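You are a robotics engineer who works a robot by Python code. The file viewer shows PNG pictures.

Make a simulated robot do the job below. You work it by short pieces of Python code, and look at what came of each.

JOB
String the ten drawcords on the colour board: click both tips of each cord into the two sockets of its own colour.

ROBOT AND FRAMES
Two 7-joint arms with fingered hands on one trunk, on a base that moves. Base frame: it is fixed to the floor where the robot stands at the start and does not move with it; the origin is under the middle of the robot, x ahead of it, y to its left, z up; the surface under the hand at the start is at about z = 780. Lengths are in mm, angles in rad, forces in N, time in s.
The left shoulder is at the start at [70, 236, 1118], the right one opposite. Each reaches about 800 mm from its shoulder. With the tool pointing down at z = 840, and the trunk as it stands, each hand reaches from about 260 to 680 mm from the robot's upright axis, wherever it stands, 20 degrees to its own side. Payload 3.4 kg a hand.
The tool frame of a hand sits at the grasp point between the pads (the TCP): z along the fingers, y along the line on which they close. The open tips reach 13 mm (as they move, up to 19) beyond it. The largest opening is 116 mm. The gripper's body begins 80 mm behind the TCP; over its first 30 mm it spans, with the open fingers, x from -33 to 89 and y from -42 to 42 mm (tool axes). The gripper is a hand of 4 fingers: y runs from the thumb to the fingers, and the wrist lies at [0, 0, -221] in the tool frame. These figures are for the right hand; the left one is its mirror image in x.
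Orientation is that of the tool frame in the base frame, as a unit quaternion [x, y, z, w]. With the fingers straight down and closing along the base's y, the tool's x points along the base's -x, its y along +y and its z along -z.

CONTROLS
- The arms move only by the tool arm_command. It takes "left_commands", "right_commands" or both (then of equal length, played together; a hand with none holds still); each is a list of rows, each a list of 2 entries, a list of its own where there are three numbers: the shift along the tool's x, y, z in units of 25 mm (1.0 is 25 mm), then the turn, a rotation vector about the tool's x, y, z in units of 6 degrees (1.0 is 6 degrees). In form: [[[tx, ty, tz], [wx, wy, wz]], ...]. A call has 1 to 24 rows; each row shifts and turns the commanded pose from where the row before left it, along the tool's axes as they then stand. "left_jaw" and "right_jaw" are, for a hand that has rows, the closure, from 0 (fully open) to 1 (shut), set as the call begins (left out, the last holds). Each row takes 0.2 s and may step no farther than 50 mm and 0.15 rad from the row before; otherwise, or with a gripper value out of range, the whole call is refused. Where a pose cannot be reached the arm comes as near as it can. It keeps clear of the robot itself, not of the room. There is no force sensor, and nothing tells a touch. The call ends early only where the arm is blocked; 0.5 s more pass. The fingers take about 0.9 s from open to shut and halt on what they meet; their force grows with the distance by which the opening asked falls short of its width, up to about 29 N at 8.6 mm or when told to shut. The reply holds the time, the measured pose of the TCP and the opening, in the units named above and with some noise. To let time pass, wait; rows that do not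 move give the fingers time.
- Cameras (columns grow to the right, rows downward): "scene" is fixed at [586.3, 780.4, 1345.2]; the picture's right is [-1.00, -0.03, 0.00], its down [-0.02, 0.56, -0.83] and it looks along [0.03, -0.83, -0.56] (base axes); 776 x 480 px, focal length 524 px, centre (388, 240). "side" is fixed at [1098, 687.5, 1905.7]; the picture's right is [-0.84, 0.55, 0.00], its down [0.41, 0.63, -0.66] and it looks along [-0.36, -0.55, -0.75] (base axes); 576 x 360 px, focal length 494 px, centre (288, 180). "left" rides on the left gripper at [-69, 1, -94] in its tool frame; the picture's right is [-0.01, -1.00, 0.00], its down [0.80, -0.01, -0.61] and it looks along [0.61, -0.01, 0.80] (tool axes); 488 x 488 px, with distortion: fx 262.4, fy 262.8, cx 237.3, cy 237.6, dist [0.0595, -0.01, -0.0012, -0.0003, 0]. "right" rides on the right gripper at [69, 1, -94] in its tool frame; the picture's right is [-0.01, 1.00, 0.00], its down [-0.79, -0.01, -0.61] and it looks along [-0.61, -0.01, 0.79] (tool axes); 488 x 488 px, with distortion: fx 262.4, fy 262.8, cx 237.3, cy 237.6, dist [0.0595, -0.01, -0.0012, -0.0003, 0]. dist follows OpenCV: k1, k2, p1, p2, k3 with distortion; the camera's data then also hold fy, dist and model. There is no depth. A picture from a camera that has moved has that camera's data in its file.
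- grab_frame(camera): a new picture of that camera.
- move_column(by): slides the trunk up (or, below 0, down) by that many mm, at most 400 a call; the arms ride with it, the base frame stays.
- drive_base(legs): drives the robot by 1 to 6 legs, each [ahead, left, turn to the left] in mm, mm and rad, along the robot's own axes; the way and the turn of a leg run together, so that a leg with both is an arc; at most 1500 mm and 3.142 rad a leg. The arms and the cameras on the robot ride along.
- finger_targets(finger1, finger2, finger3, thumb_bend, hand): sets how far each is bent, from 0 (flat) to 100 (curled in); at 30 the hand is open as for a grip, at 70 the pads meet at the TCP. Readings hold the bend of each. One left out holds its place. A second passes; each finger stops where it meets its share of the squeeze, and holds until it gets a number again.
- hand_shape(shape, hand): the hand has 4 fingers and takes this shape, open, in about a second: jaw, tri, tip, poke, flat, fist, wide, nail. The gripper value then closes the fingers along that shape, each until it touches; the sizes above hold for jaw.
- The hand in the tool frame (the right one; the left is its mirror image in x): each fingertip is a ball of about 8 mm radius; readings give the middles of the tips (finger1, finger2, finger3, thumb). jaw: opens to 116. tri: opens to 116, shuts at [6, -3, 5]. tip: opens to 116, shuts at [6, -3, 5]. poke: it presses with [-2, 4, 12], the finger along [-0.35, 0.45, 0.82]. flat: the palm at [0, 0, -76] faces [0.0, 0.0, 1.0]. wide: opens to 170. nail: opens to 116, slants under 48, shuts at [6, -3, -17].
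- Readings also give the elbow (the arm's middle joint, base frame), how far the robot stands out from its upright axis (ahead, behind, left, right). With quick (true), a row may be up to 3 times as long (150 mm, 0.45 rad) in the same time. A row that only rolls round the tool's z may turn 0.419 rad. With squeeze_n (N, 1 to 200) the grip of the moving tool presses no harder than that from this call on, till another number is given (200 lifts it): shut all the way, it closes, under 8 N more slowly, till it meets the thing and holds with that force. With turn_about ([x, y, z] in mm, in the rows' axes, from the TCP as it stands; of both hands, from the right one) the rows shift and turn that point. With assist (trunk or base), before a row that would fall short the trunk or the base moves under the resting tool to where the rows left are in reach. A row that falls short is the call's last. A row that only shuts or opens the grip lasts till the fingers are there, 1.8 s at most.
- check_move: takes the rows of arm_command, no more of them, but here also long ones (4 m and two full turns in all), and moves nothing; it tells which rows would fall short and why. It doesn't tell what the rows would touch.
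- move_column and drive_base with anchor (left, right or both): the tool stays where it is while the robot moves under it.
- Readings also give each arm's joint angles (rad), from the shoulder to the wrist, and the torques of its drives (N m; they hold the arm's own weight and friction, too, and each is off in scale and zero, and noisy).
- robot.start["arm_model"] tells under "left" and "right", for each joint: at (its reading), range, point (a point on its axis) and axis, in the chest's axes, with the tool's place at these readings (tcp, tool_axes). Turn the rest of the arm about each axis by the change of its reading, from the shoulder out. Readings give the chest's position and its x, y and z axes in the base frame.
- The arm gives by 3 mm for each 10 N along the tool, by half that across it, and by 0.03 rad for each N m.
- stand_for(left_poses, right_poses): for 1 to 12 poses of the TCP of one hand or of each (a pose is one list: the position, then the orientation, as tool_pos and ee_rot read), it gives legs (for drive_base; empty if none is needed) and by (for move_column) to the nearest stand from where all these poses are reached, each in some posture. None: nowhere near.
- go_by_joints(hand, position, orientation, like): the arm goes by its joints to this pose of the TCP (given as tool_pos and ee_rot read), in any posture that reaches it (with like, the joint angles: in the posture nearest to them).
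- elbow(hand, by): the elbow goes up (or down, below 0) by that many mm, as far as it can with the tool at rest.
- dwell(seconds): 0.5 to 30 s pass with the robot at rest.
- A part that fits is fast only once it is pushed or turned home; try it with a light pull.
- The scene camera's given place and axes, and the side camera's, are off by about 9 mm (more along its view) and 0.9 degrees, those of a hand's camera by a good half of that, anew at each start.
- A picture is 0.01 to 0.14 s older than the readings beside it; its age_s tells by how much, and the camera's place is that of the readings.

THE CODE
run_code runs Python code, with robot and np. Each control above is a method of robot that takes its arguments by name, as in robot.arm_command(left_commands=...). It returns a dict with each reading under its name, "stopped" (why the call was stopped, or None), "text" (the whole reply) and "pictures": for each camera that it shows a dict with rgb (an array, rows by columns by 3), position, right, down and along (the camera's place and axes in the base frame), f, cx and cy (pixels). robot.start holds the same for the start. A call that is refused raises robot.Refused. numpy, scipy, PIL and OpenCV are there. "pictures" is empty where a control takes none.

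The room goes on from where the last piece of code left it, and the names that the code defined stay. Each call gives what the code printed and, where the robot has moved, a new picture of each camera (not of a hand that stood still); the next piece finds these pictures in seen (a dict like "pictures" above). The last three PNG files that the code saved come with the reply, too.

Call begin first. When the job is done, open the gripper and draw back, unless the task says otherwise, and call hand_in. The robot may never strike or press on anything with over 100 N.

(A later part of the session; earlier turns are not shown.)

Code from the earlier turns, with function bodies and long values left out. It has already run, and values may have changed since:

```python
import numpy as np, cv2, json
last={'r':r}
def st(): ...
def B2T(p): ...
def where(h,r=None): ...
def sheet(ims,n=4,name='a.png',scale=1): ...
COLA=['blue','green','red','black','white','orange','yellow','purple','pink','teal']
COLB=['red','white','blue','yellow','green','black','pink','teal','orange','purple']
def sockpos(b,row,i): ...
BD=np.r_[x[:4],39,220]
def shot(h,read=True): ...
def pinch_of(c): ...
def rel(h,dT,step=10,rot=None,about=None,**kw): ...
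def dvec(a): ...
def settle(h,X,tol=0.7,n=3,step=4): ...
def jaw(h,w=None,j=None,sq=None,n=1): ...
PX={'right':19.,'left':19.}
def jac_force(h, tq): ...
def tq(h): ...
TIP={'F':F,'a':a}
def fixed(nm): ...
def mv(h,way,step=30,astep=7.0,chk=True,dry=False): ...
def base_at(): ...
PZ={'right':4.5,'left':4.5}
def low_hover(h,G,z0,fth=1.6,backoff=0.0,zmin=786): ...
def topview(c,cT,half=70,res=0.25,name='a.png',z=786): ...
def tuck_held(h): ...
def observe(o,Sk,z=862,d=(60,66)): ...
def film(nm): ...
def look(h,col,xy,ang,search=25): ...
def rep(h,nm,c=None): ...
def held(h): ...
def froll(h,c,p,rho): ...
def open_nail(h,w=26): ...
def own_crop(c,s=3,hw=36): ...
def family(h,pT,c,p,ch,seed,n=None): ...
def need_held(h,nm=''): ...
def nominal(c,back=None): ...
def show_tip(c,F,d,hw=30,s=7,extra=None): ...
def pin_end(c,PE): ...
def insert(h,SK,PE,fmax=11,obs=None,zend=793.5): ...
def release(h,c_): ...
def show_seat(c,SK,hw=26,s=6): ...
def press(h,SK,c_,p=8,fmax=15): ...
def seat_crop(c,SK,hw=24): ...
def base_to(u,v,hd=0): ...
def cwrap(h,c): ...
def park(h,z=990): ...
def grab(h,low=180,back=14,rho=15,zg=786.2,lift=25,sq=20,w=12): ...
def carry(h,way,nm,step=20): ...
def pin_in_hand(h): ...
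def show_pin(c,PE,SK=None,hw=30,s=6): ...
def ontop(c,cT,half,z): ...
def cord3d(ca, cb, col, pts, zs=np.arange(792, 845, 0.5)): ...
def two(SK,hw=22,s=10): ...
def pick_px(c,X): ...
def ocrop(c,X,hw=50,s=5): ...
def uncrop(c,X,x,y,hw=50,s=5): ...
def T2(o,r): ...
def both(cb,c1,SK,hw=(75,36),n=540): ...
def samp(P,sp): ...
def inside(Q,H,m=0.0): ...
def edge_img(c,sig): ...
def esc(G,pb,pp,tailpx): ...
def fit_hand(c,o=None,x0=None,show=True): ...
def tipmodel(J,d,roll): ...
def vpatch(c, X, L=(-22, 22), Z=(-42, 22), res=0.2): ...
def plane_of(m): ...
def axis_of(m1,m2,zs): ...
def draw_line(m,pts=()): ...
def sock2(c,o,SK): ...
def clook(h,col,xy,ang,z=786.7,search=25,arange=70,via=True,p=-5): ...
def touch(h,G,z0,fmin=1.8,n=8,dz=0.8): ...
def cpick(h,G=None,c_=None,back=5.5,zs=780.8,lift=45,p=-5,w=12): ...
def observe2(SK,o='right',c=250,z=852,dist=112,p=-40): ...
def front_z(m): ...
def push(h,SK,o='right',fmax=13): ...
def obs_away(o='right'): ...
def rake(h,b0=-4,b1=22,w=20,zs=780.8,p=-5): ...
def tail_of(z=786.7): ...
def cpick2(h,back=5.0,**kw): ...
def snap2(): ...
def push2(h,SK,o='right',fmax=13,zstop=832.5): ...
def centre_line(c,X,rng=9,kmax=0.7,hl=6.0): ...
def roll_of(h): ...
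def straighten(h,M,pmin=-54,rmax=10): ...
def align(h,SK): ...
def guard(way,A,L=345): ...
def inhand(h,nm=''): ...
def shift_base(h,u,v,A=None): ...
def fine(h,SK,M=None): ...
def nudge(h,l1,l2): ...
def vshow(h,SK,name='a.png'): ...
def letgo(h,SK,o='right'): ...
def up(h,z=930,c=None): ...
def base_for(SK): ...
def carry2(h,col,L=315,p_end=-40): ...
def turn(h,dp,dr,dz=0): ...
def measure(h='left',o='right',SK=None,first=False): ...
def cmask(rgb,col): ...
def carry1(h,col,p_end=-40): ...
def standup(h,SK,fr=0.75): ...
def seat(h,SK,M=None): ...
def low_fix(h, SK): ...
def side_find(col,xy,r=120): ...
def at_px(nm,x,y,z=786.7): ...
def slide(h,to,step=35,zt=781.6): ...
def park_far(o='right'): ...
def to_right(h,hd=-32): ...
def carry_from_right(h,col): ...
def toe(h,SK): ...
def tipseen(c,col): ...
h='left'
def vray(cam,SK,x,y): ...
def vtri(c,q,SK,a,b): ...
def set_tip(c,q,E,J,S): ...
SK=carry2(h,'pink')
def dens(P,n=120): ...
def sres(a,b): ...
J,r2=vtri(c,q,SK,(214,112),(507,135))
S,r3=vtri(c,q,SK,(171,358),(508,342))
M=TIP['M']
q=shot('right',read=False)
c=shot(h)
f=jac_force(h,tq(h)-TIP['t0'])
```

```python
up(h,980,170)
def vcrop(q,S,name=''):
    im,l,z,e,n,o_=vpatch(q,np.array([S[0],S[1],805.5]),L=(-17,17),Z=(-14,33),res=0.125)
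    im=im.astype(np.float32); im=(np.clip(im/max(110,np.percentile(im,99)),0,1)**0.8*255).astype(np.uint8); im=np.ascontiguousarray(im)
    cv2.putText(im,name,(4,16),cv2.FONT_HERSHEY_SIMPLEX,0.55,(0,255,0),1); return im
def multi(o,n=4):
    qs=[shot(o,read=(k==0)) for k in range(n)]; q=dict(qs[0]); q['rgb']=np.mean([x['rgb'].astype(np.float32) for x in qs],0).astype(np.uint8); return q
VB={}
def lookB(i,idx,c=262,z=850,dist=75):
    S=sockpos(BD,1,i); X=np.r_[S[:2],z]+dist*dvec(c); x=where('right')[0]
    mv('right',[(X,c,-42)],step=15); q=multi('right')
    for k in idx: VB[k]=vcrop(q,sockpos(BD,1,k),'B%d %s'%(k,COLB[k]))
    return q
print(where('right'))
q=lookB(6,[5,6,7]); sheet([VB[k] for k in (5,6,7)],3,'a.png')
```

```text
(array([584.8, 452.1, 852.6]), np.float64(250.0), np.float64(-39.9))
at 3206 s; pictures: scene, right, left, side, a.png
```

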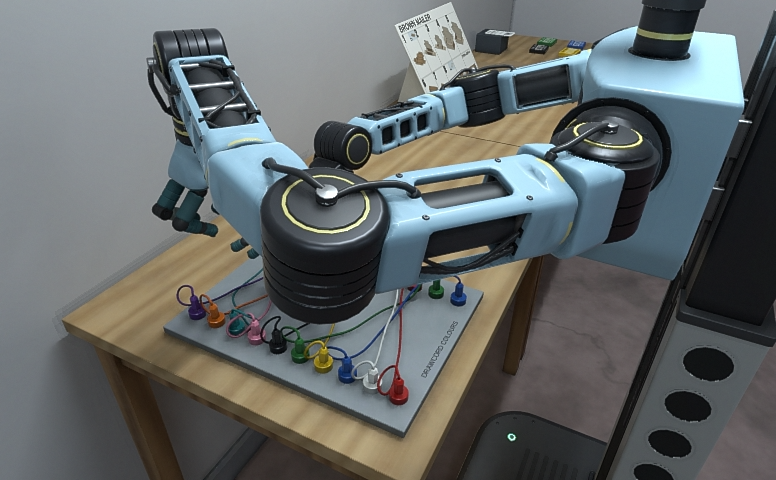

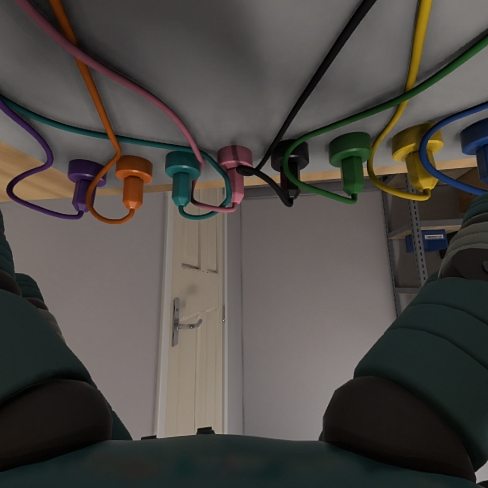

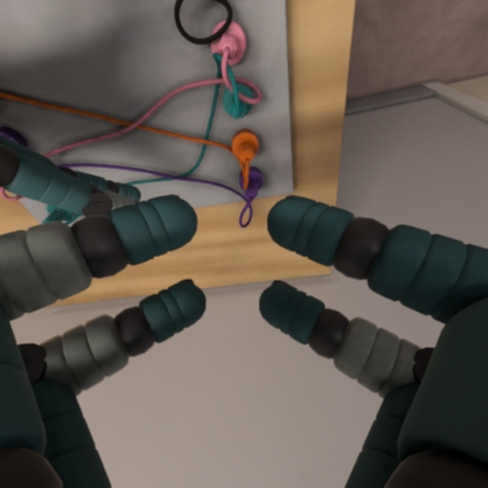

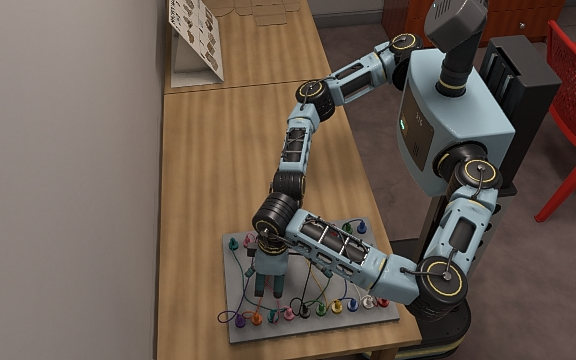

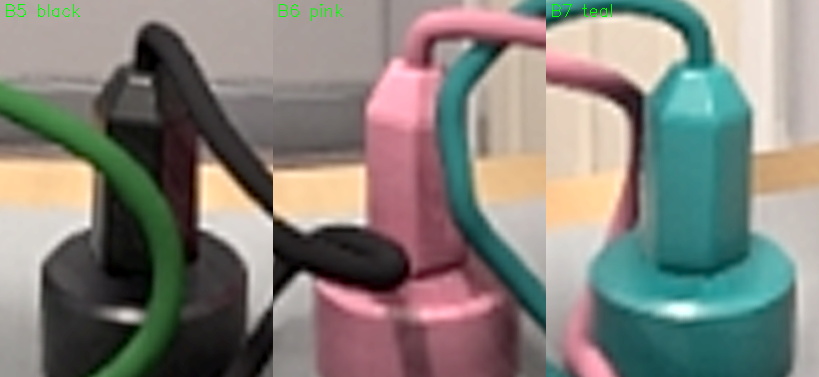

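```python
def lookB2(i,idx,c=262,z=850,dist=75):
    S=sockpos(BD,1,i); X=np.r_[S[:2],z]+dist*dvec(c); x,c0,p0=where('right')
    mv('right',[(x+[0,0,25],c0,p0),(X+[0,0,25],c,-42),(X,c,-42)],step=15); q=multi('right')
    for k in idx: VB[k]=vcrop(q,sockpos(BD,1,k),'B%d %s'%(k,COLB[k]))
    return q
try: q=lookB2(8,[8,9],c=255)
except Exception as e: print(e)
q=lookB2(3,[2,3,4])
try: q=lookB2(1,[0,1],c=265)
except Exception as e: print(e)
sheet([VB[k] for k in sorted(VB)],5,'a.png')
```

```text
at 3217 s; pictures: scene, right, side, a.png
```

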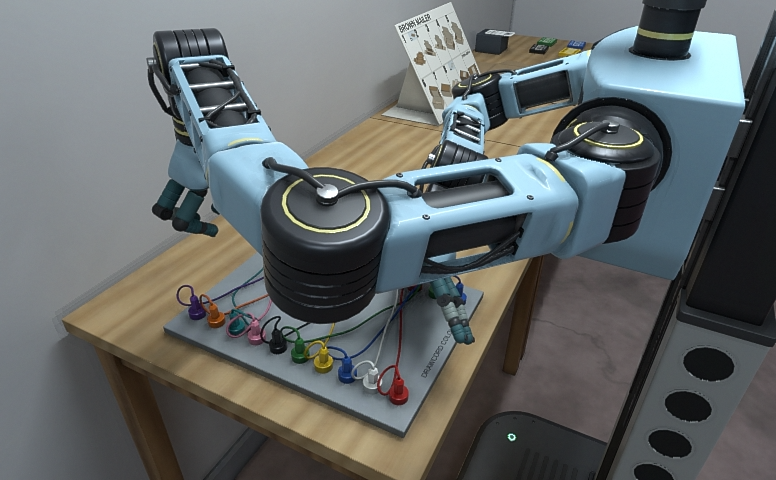

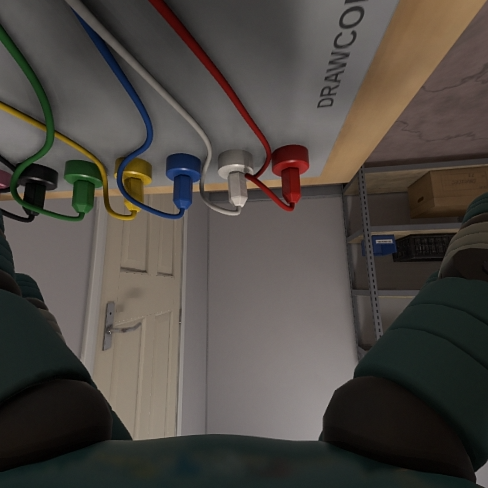

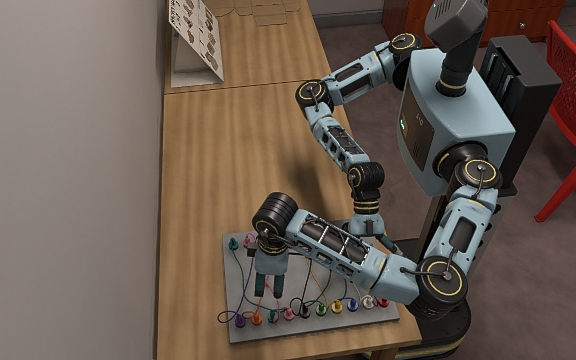

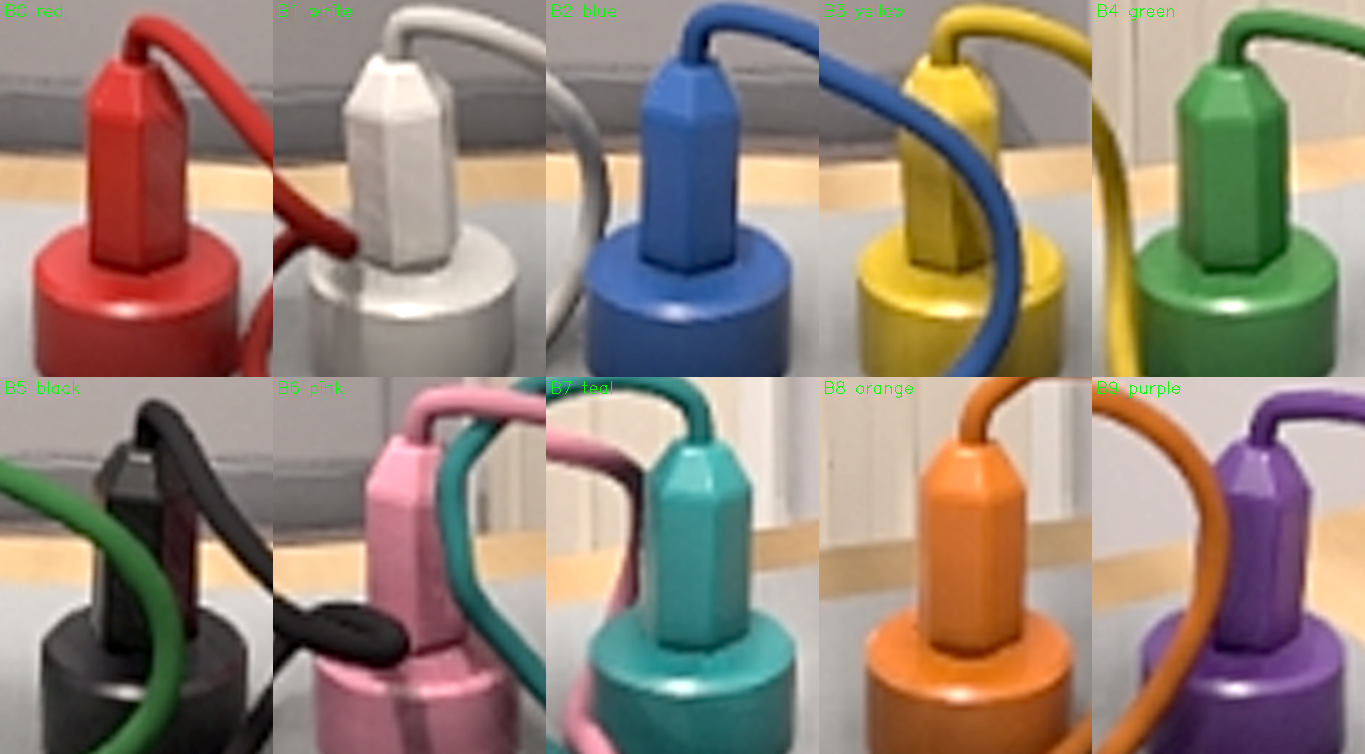

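```python
VA={}
def lookA(i,idx,c=268,z=850,dist=75,lift=25):
    S=sockpos(BD,0,i); X=np.r_[S[:2],z]+dist*dvec(c); x,c0,p0=where('right')
    mv('right',[(x+[0,0,lift],c0,p0),(X+[0,0,lift],c,-42),(X,c,-42)],step=15); q=multi('right')
    for k in idx: VA[k]=vcrop(q,sockpos(BD,0,k),'A%d %s'%(k,COLA[k]))
    return q
for i,idx,lf in [(3,[2,3,4],55),(6,[5,6,7],10),(8,[8,9],10),(1,[0,1],10)]:
    try: q=lookA(i,idx,lift=lf)
    except Exception as e: print(i,e)
sheet([VA[k] for k in sorted(VA)],5,'a.png')
```

```text
at 3234 s; pictures: scene, right, side, a.png
```

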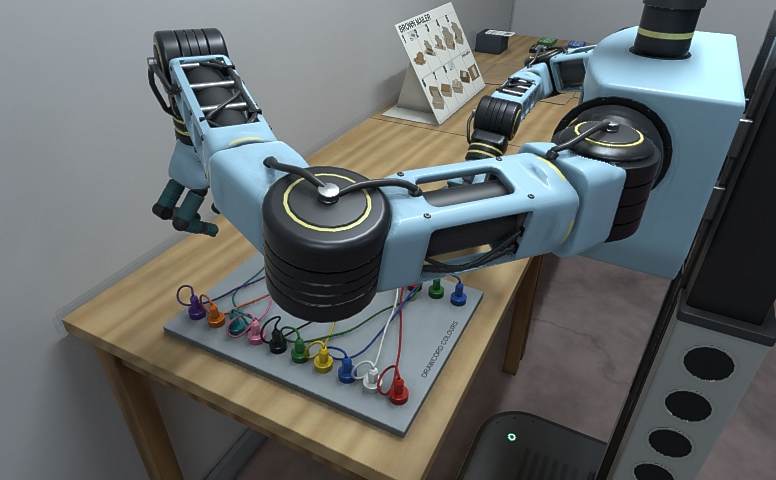

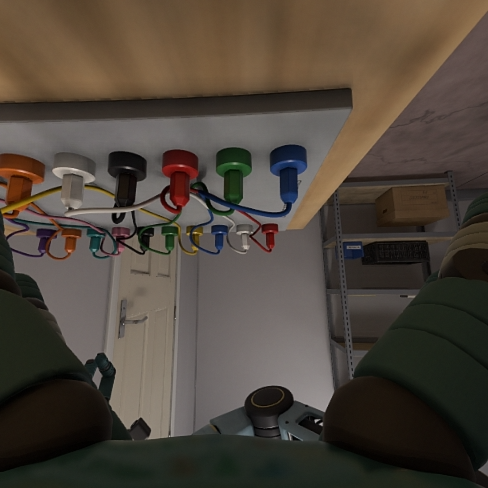

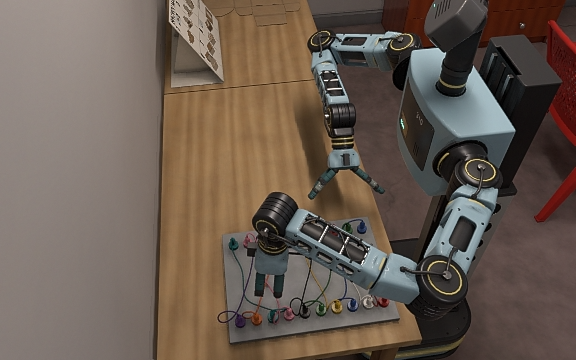

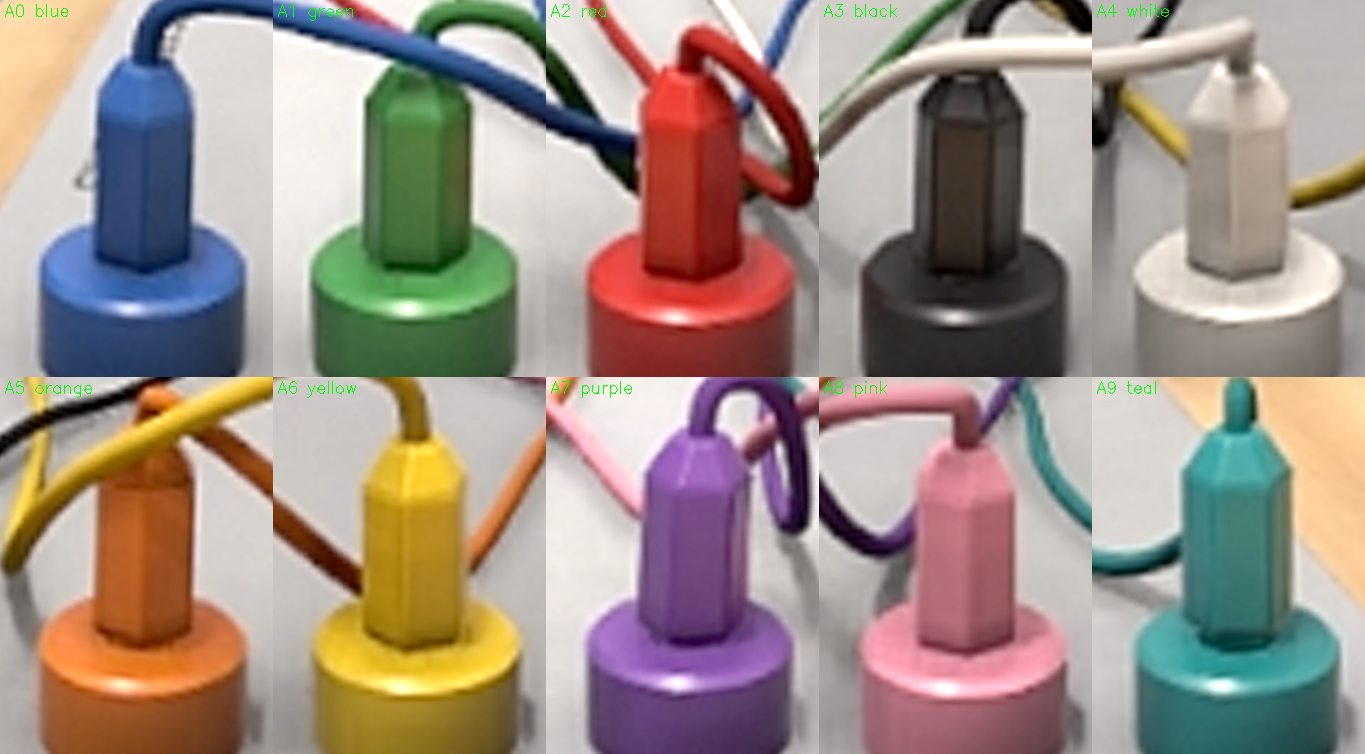

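```python
S9=sockpos(BD,0,9); x,c0,p0=where('right')
X=np.r_[S9[0]-25,S9[1]-55,850]
way=[(x+[0,-15,20],c0,p0),(X+[0,-15,20],262,-50),(X,262,-62)]
print(mv('right',way,dry=True))
```

```text
True
at 3234 s; pictures: scene, side
```

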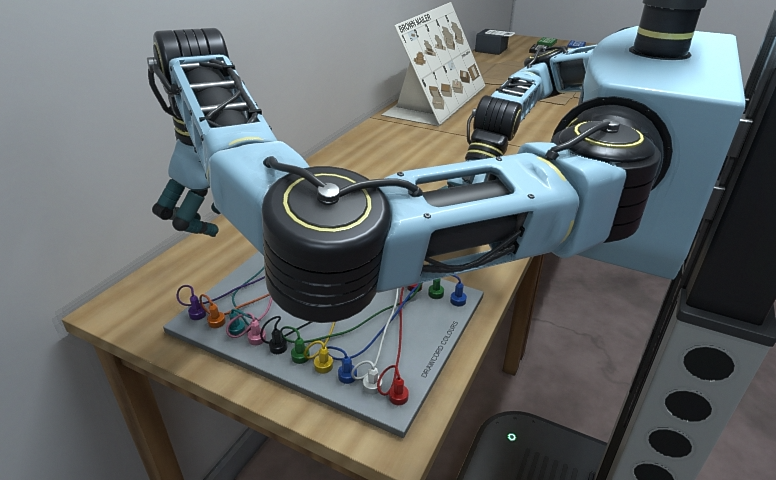

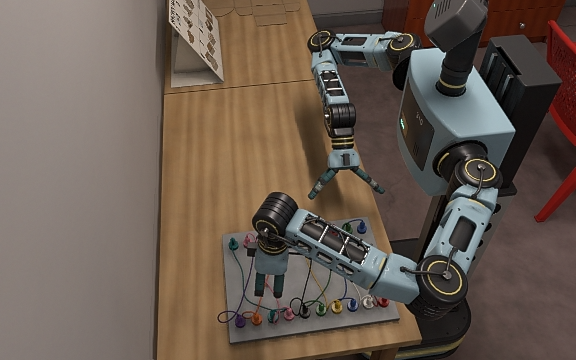

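```python
mv('right',way,step=18); q=multi('right'); print(B2T(q['position']).round(1),last['r']['right_elbow'] if 'right_elbow' in last['r'] else '')
sheet([cv2.resize(vcrop(q,sockpos(BD,0,k),'A%d'%k),None,fx=1.3,fy=1.3) for k in (6,7,8,9)],4,'a.png')
```

```text
[701.1 178.3 849.9] [367.1, -278.2, 995.4]
at 3239 s; pictures: scene, right, side, a.png
```

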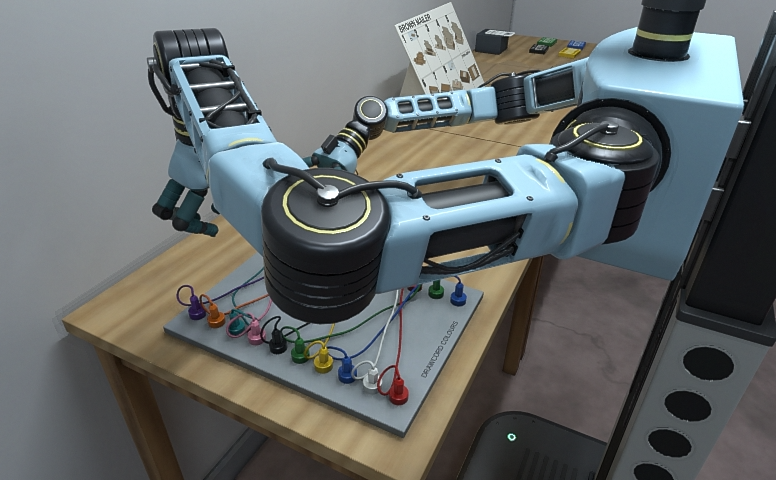

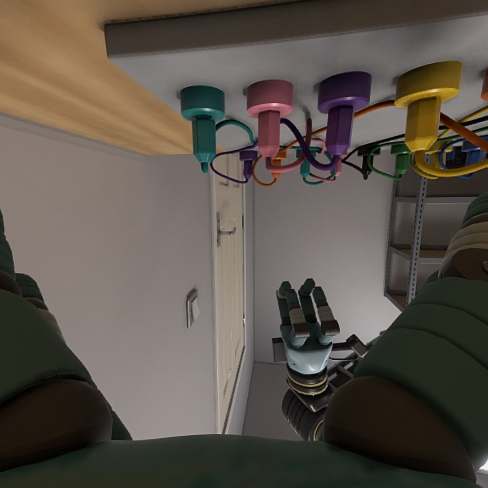

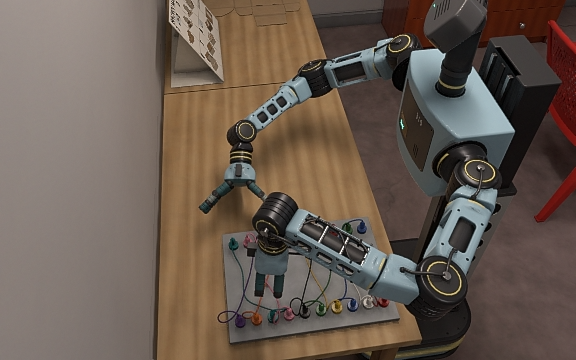

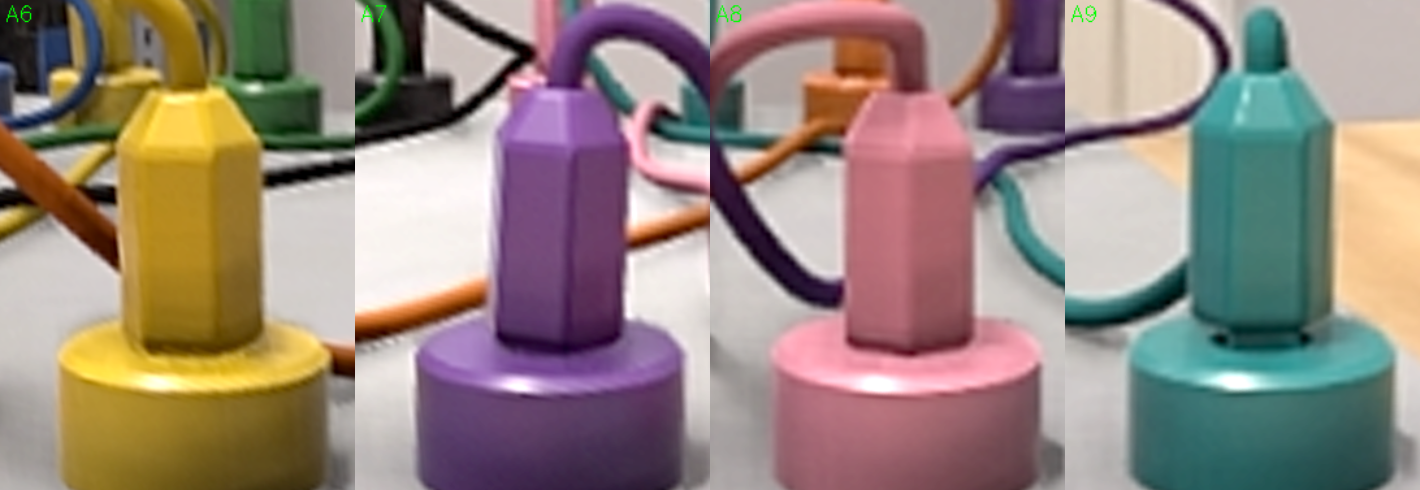

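```python
SK=S9.copy(); x,c0,p0=where('right')
mv('right',[(x+[0,-20,30],c0,-45)],step=15); obs_away()
b,_=base_at(); tu,tv=base_for(SK); print(b,tu,tv,where(h))
mv(h,[((SK[0]+b[0]-tu,SK[1]+b[1]-tv,975),150,-10)],step=20); base_to(tu,tv,0); print(base_at(),where(h))
jaw(h,14,sq=200); PX[h]=19.; PZ[h]=-9.
for cc_ in (110,120,135):
    print(cc_,mv(h,[((SK[0],SK[1],900),cc_,-28),((SK[0],SK[1],828),cc_,-28)],dry=True))
```

```text
[150.12  240.766] 255.0 150 (array([643.4, 560.2, 981.8]), np.float64(169.8), np.float64(-4.8))
(array([250.957, 150.878]), 0.01200000000000001) (array([744.3, 339.8, 975.1]), np.float64(150.3), np.float64(-10.0))
110 True
120 True
135 True
at 3253 s; pictures: scene, right, left, side
```

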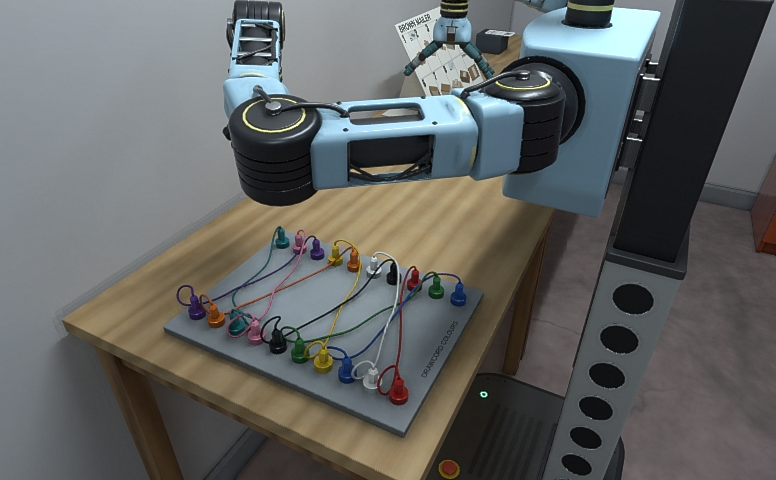

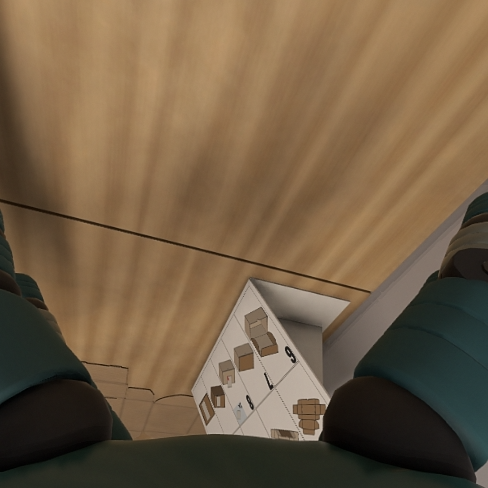

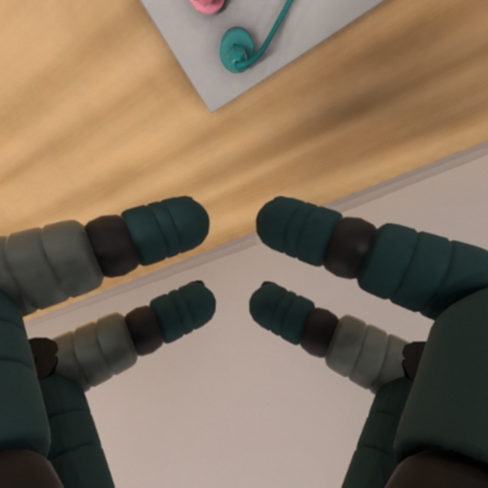

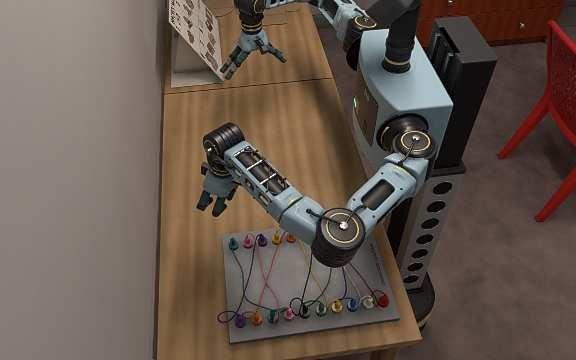

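```python
mv(h,[((SK[0],SK[1],900),112,-28),((SK[0],SK[1],850),112,-28)],step=15)
try: observe2(SK,c=235)
except Exception as e: print(e); observe2(SK)
c=settle(h,[SK[0],SK[1],846],tol=0.8); vshow(h,SK)
c=shot(h); q=shot('right',read=False); sheet([ocrop(c,SK+[0,0,28],90,2.8),ocrop(q,SK+[0,0,28],42,6)],2,'b.png'); print(pinch_of(c).round(1),SK)
```

```text
[743.7 341.1 846. ] [743.421 341.613 804.556]
at 3264 s; pictures: scene, right, left, side, a.png, b.png
```

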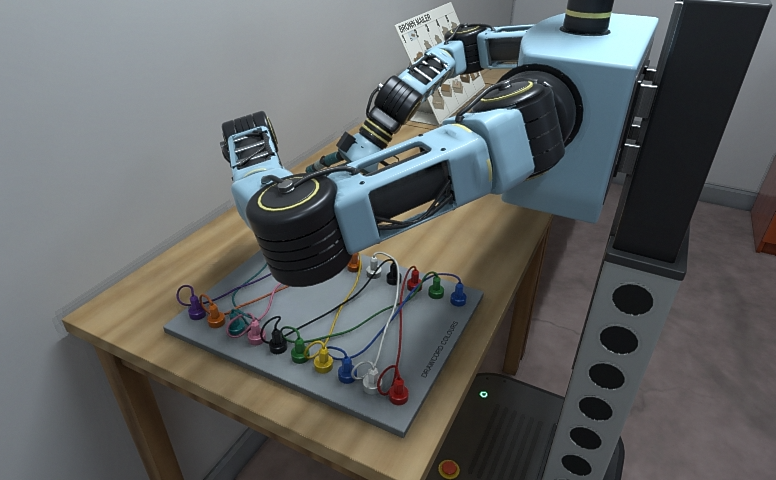

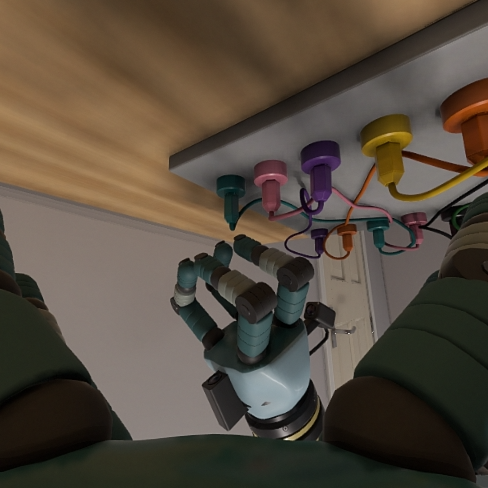

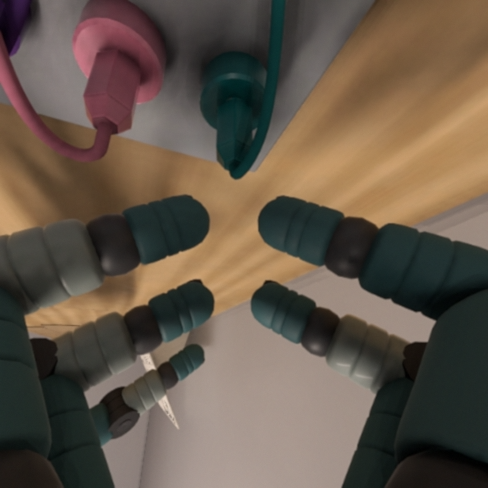

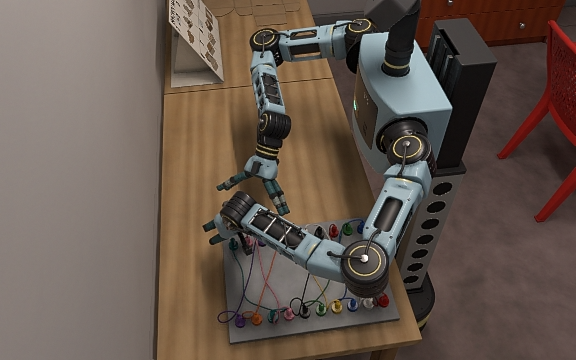

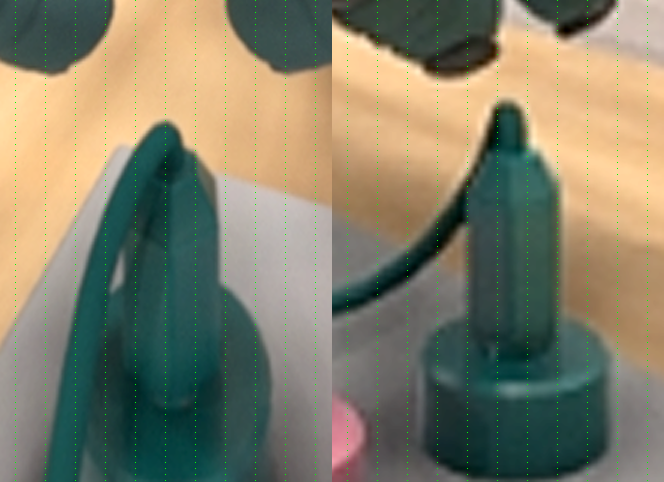

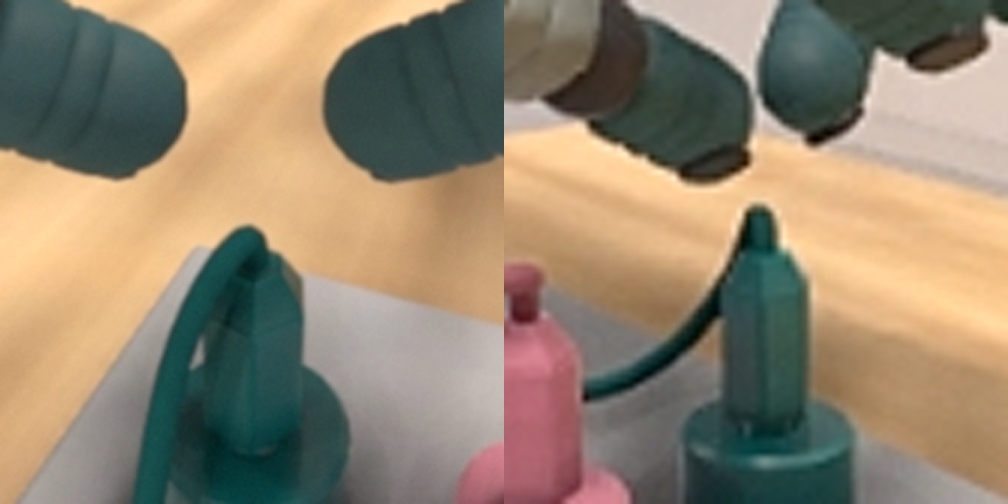

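```python
c=settle(h,[SK[0],SK[1],839],tol=0.8); c=settle(h,[SK[0],SK[1],836],tol=0.7); st(); TIP['t0']=tq(h)
jaw(h,j=1,sq=15); st(); vshow(h,SK); c=shot(h); print(pinch_of(c).round(1),jac_force(h,tq(h)-TIP['t0']).round(1),c['tips'][[0,3]])
```

```text
[743.3 342.  837.2] [ 0.1 -0.   0. ] [[-19.1   4.6 -17.8]
 [-19.2  -5.5 -18.5]]
at 3273 s; pictures: scene, left, side, a.png
```

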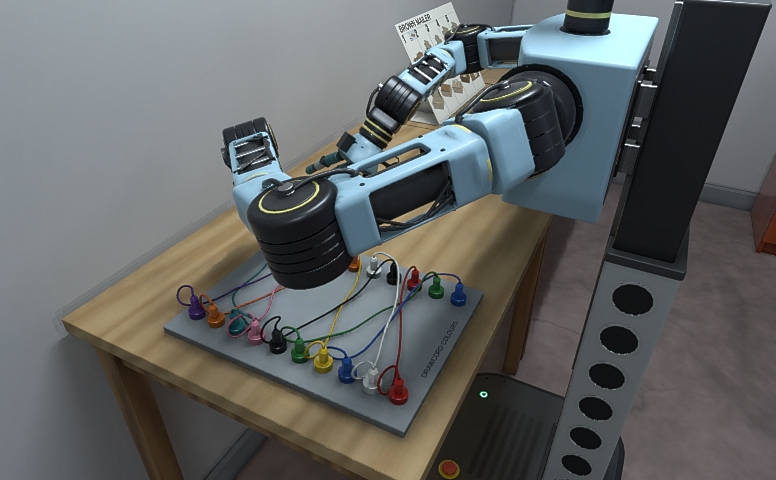

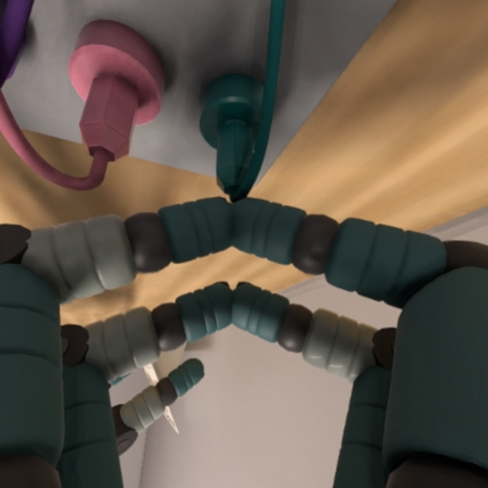

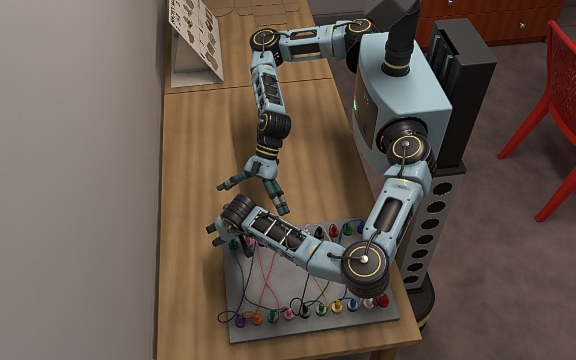

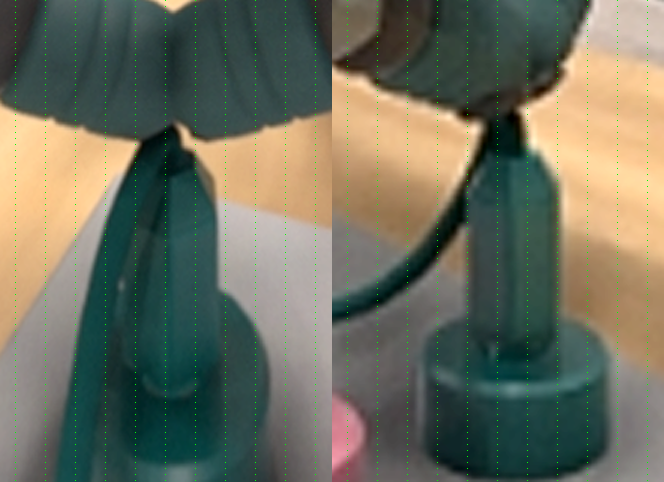

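```python
jaw(h,14,sq=200); st(); c=settle(h,[SK[0],SK[1]+0.5,833.3],tol=0.6); st(); TIP['t0']=tq(h); print(pinch_of(c).round(1))
jaw(h,j=1,sq=15); st(); vshow(h,SK); c=shot(h); print(pinch_of(c).round(1),jac_force(h,tq(h)-TIP['t0']).round(1),c['tips'][[0,3]])
```

```text
[743.6 342.2 834.1]
[743.3 342.1 834.6] [0.3 0.2 1.1] [[-19.1   6.7 -16.9]
 [-18.8  -3.6 -16.2]]
at 3281 s; pictures: scene, side, a.png
```

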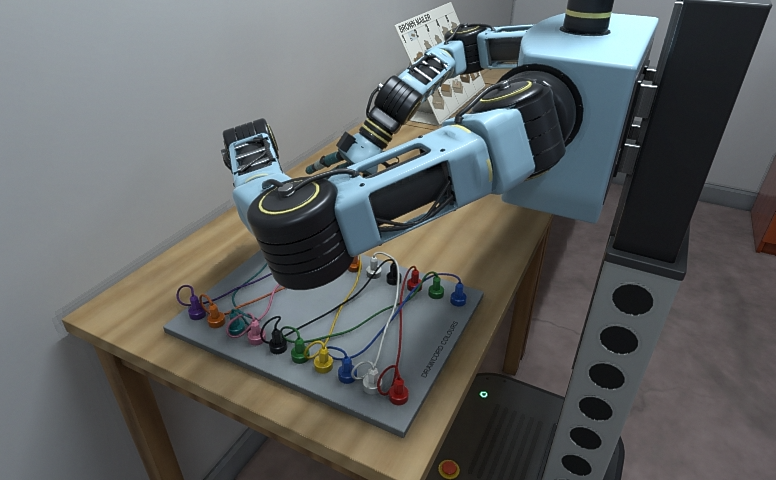

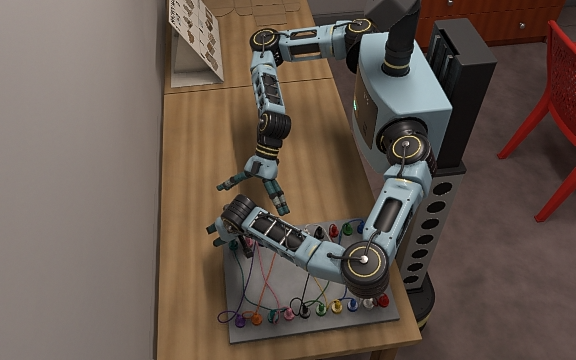

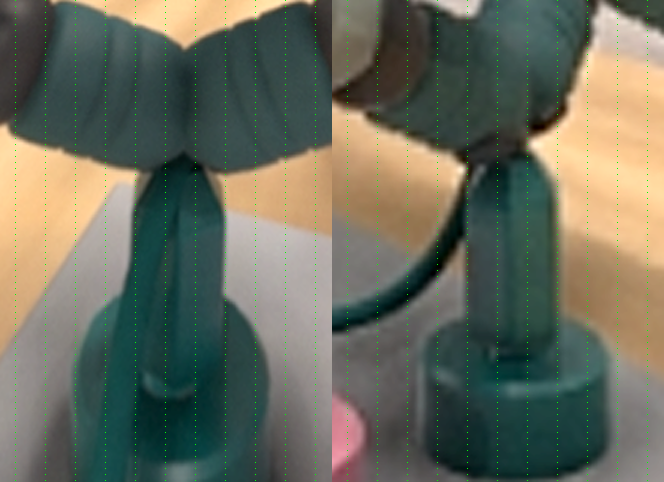

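```python
c=shot(h); q=shot('right',read=False); M=TIP['M']; M['c']=c; M['q']=q; M['J']=np.r_[SK[:2],832]
nudge(h,-0.8,0)
log=[]
for k in range(14):
    rel(h,[0,0,-1.0]); c=shot(h); f=jac_force(h,tq(h)-TIP['t0']); x=pinch_of(c); log.append((round(float(x[2]),1),round(float(f[2]),1)))
    if f[2]>16 or x[2]<826: break
print(log,f.round(1)); TIP['f']=f[2]
vshow(h,SK)
c=shot(h); q=shot('right',read=False); TIP['pim']=[ocrop(c,SK+[0,0,14],75,2),ocrop(q,SK+[0,0,14],30,5)]
```

```text
nudge [0.6 0.8]
[(835.2, 1.7), (834.9, 4.0), (833.7, 5.7), (832.3, 6.5), (832.0, 8.6), (831.9, 9.7), (832.1, 11.3), (831.9, 13.5), (831.1, 15.8), (830.4, 17.7)] [ 0.4 -1.1 17.7]
at 3292 s; pictures: scene, left, side, a.png
```

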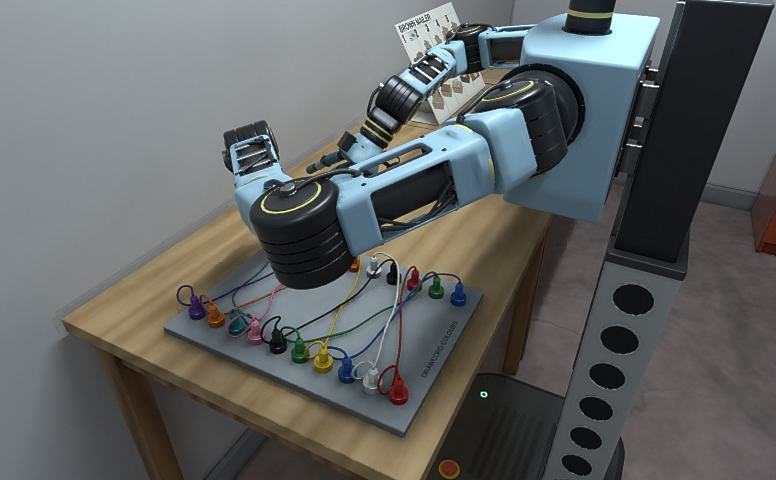

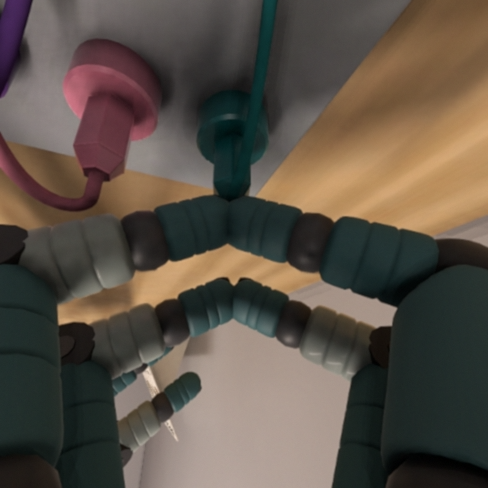

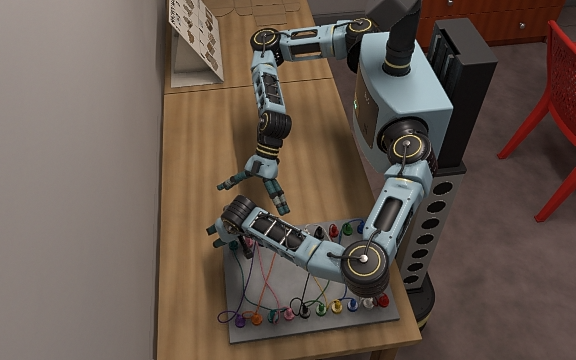

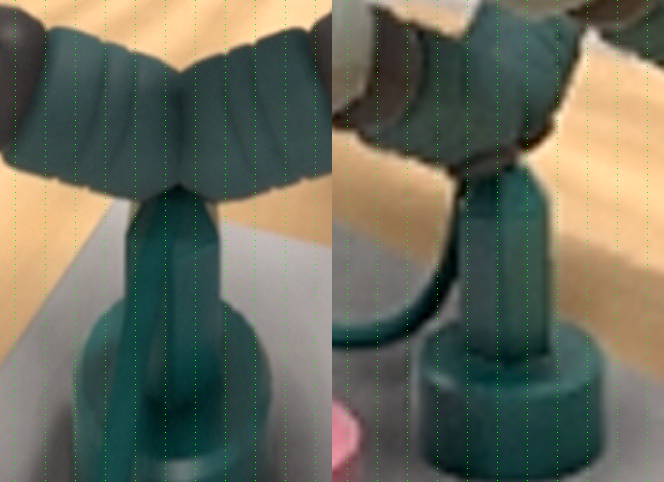

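```python
print(letgo(h,SK))
up(h,980,150)
x,c0,p0=where('right'); X=np.r_[S9[0]-25,S9[1]-55,850]
way=[(x+[0,-15,20],c0,p0),(X+[0,-15,20],262,-50),(X,262,-62)]
mv('right',way,step=18); q=multi('right')
sheet([cv2.resize(vcrop(q,sockpos(BD,0,k),'A%d'%k),None,fx=1.3,fy=1.3) for k in (6,7,8,9)],4,'a.png')
```

```text
pull [(831.7, 8.1), (831.8, 7.0), (832.0, 5.2), (831.7, 2.7), (831.7, 2.0), (832.4, 1.0), (833.4, -1.2), (833.8, -2.5)]
True
at 3309 s; pictures: scene, right, left, side, b.png, a.png
```

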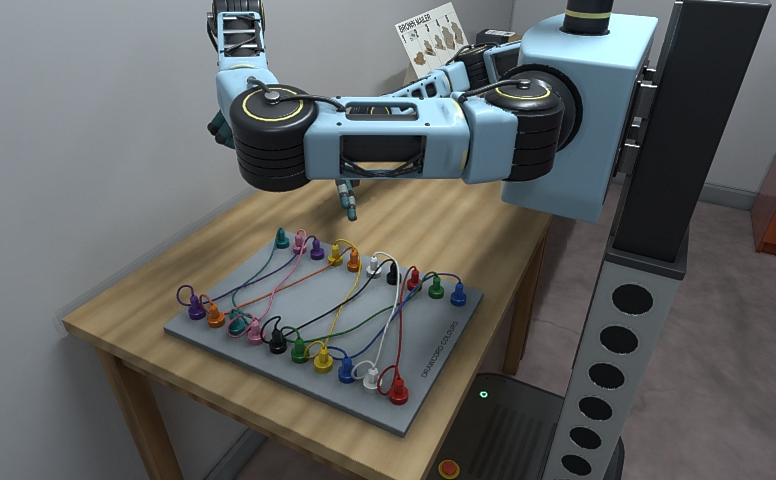

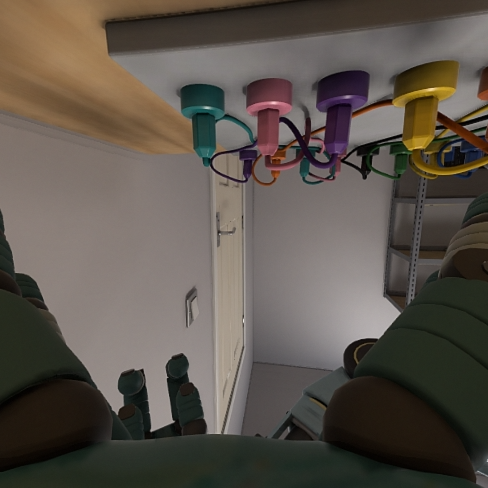

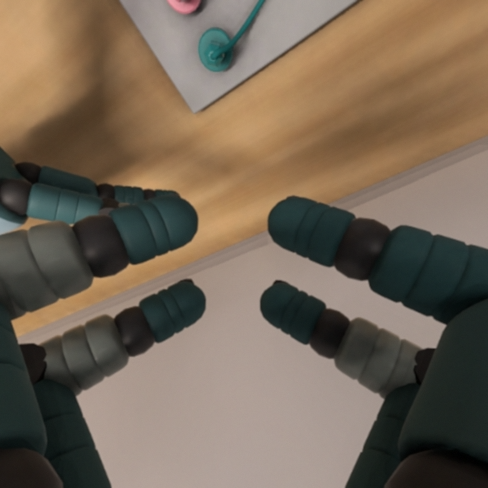

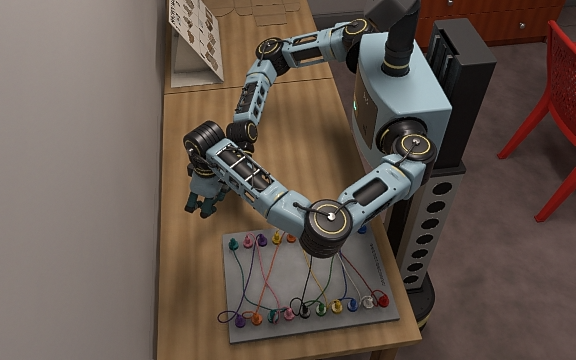

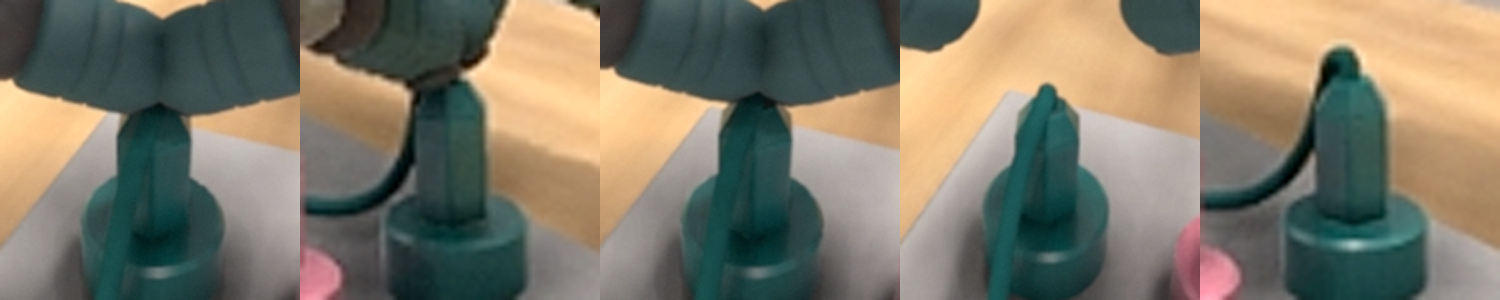

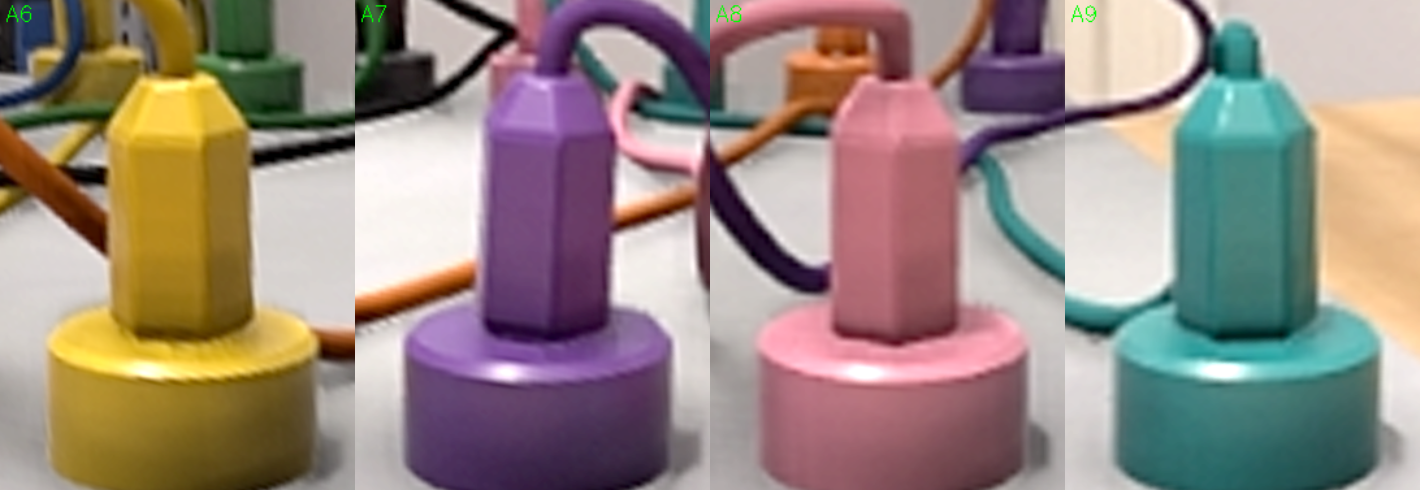

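```python
x,c0,p0=where('right'); mv('right',[(x+[0,-20,30],c0,-45)],step=15); obs_away()
base_to(120,230,0); print(base_at(),where(h),where('right'))
LA={}
def lowA(i,idx,first=False):
    S=sockpos(BD,0,i); X=np.r_[S[0],S[1]-55,850]; x,c0,p0=where('right')
    way=[(X+[0,-50,90],265,-30),(X+[0,-15,25],265,-50),(X,265,-62)] if first else [(X,265,-62)]
    mv('right',way,step=18); q=multi('right')
    for k in idx: LA[k]=vcrop(q,sockpos(BD,0,k),'A%d %s'%(k,COLA[k]))
lowA(4,[3,4,5],True)
try: lowA(1,[0,1,2])
except Exception as e: print(e)
sheet([LA[k] for k in sorted(LA)],6,'a.png')
```

```text
(array([127.029, 226.724]), 0.006000000000000005) (array([636.3, 424.9, 981.3]), np.float64(149.6), np.float64(-4.8)) (array([493.3, -66.2, 989.3]), np.float64(110.4), np.float64(0.2))
at 3329 s; pictures: scene, right, left, side, a.png
```

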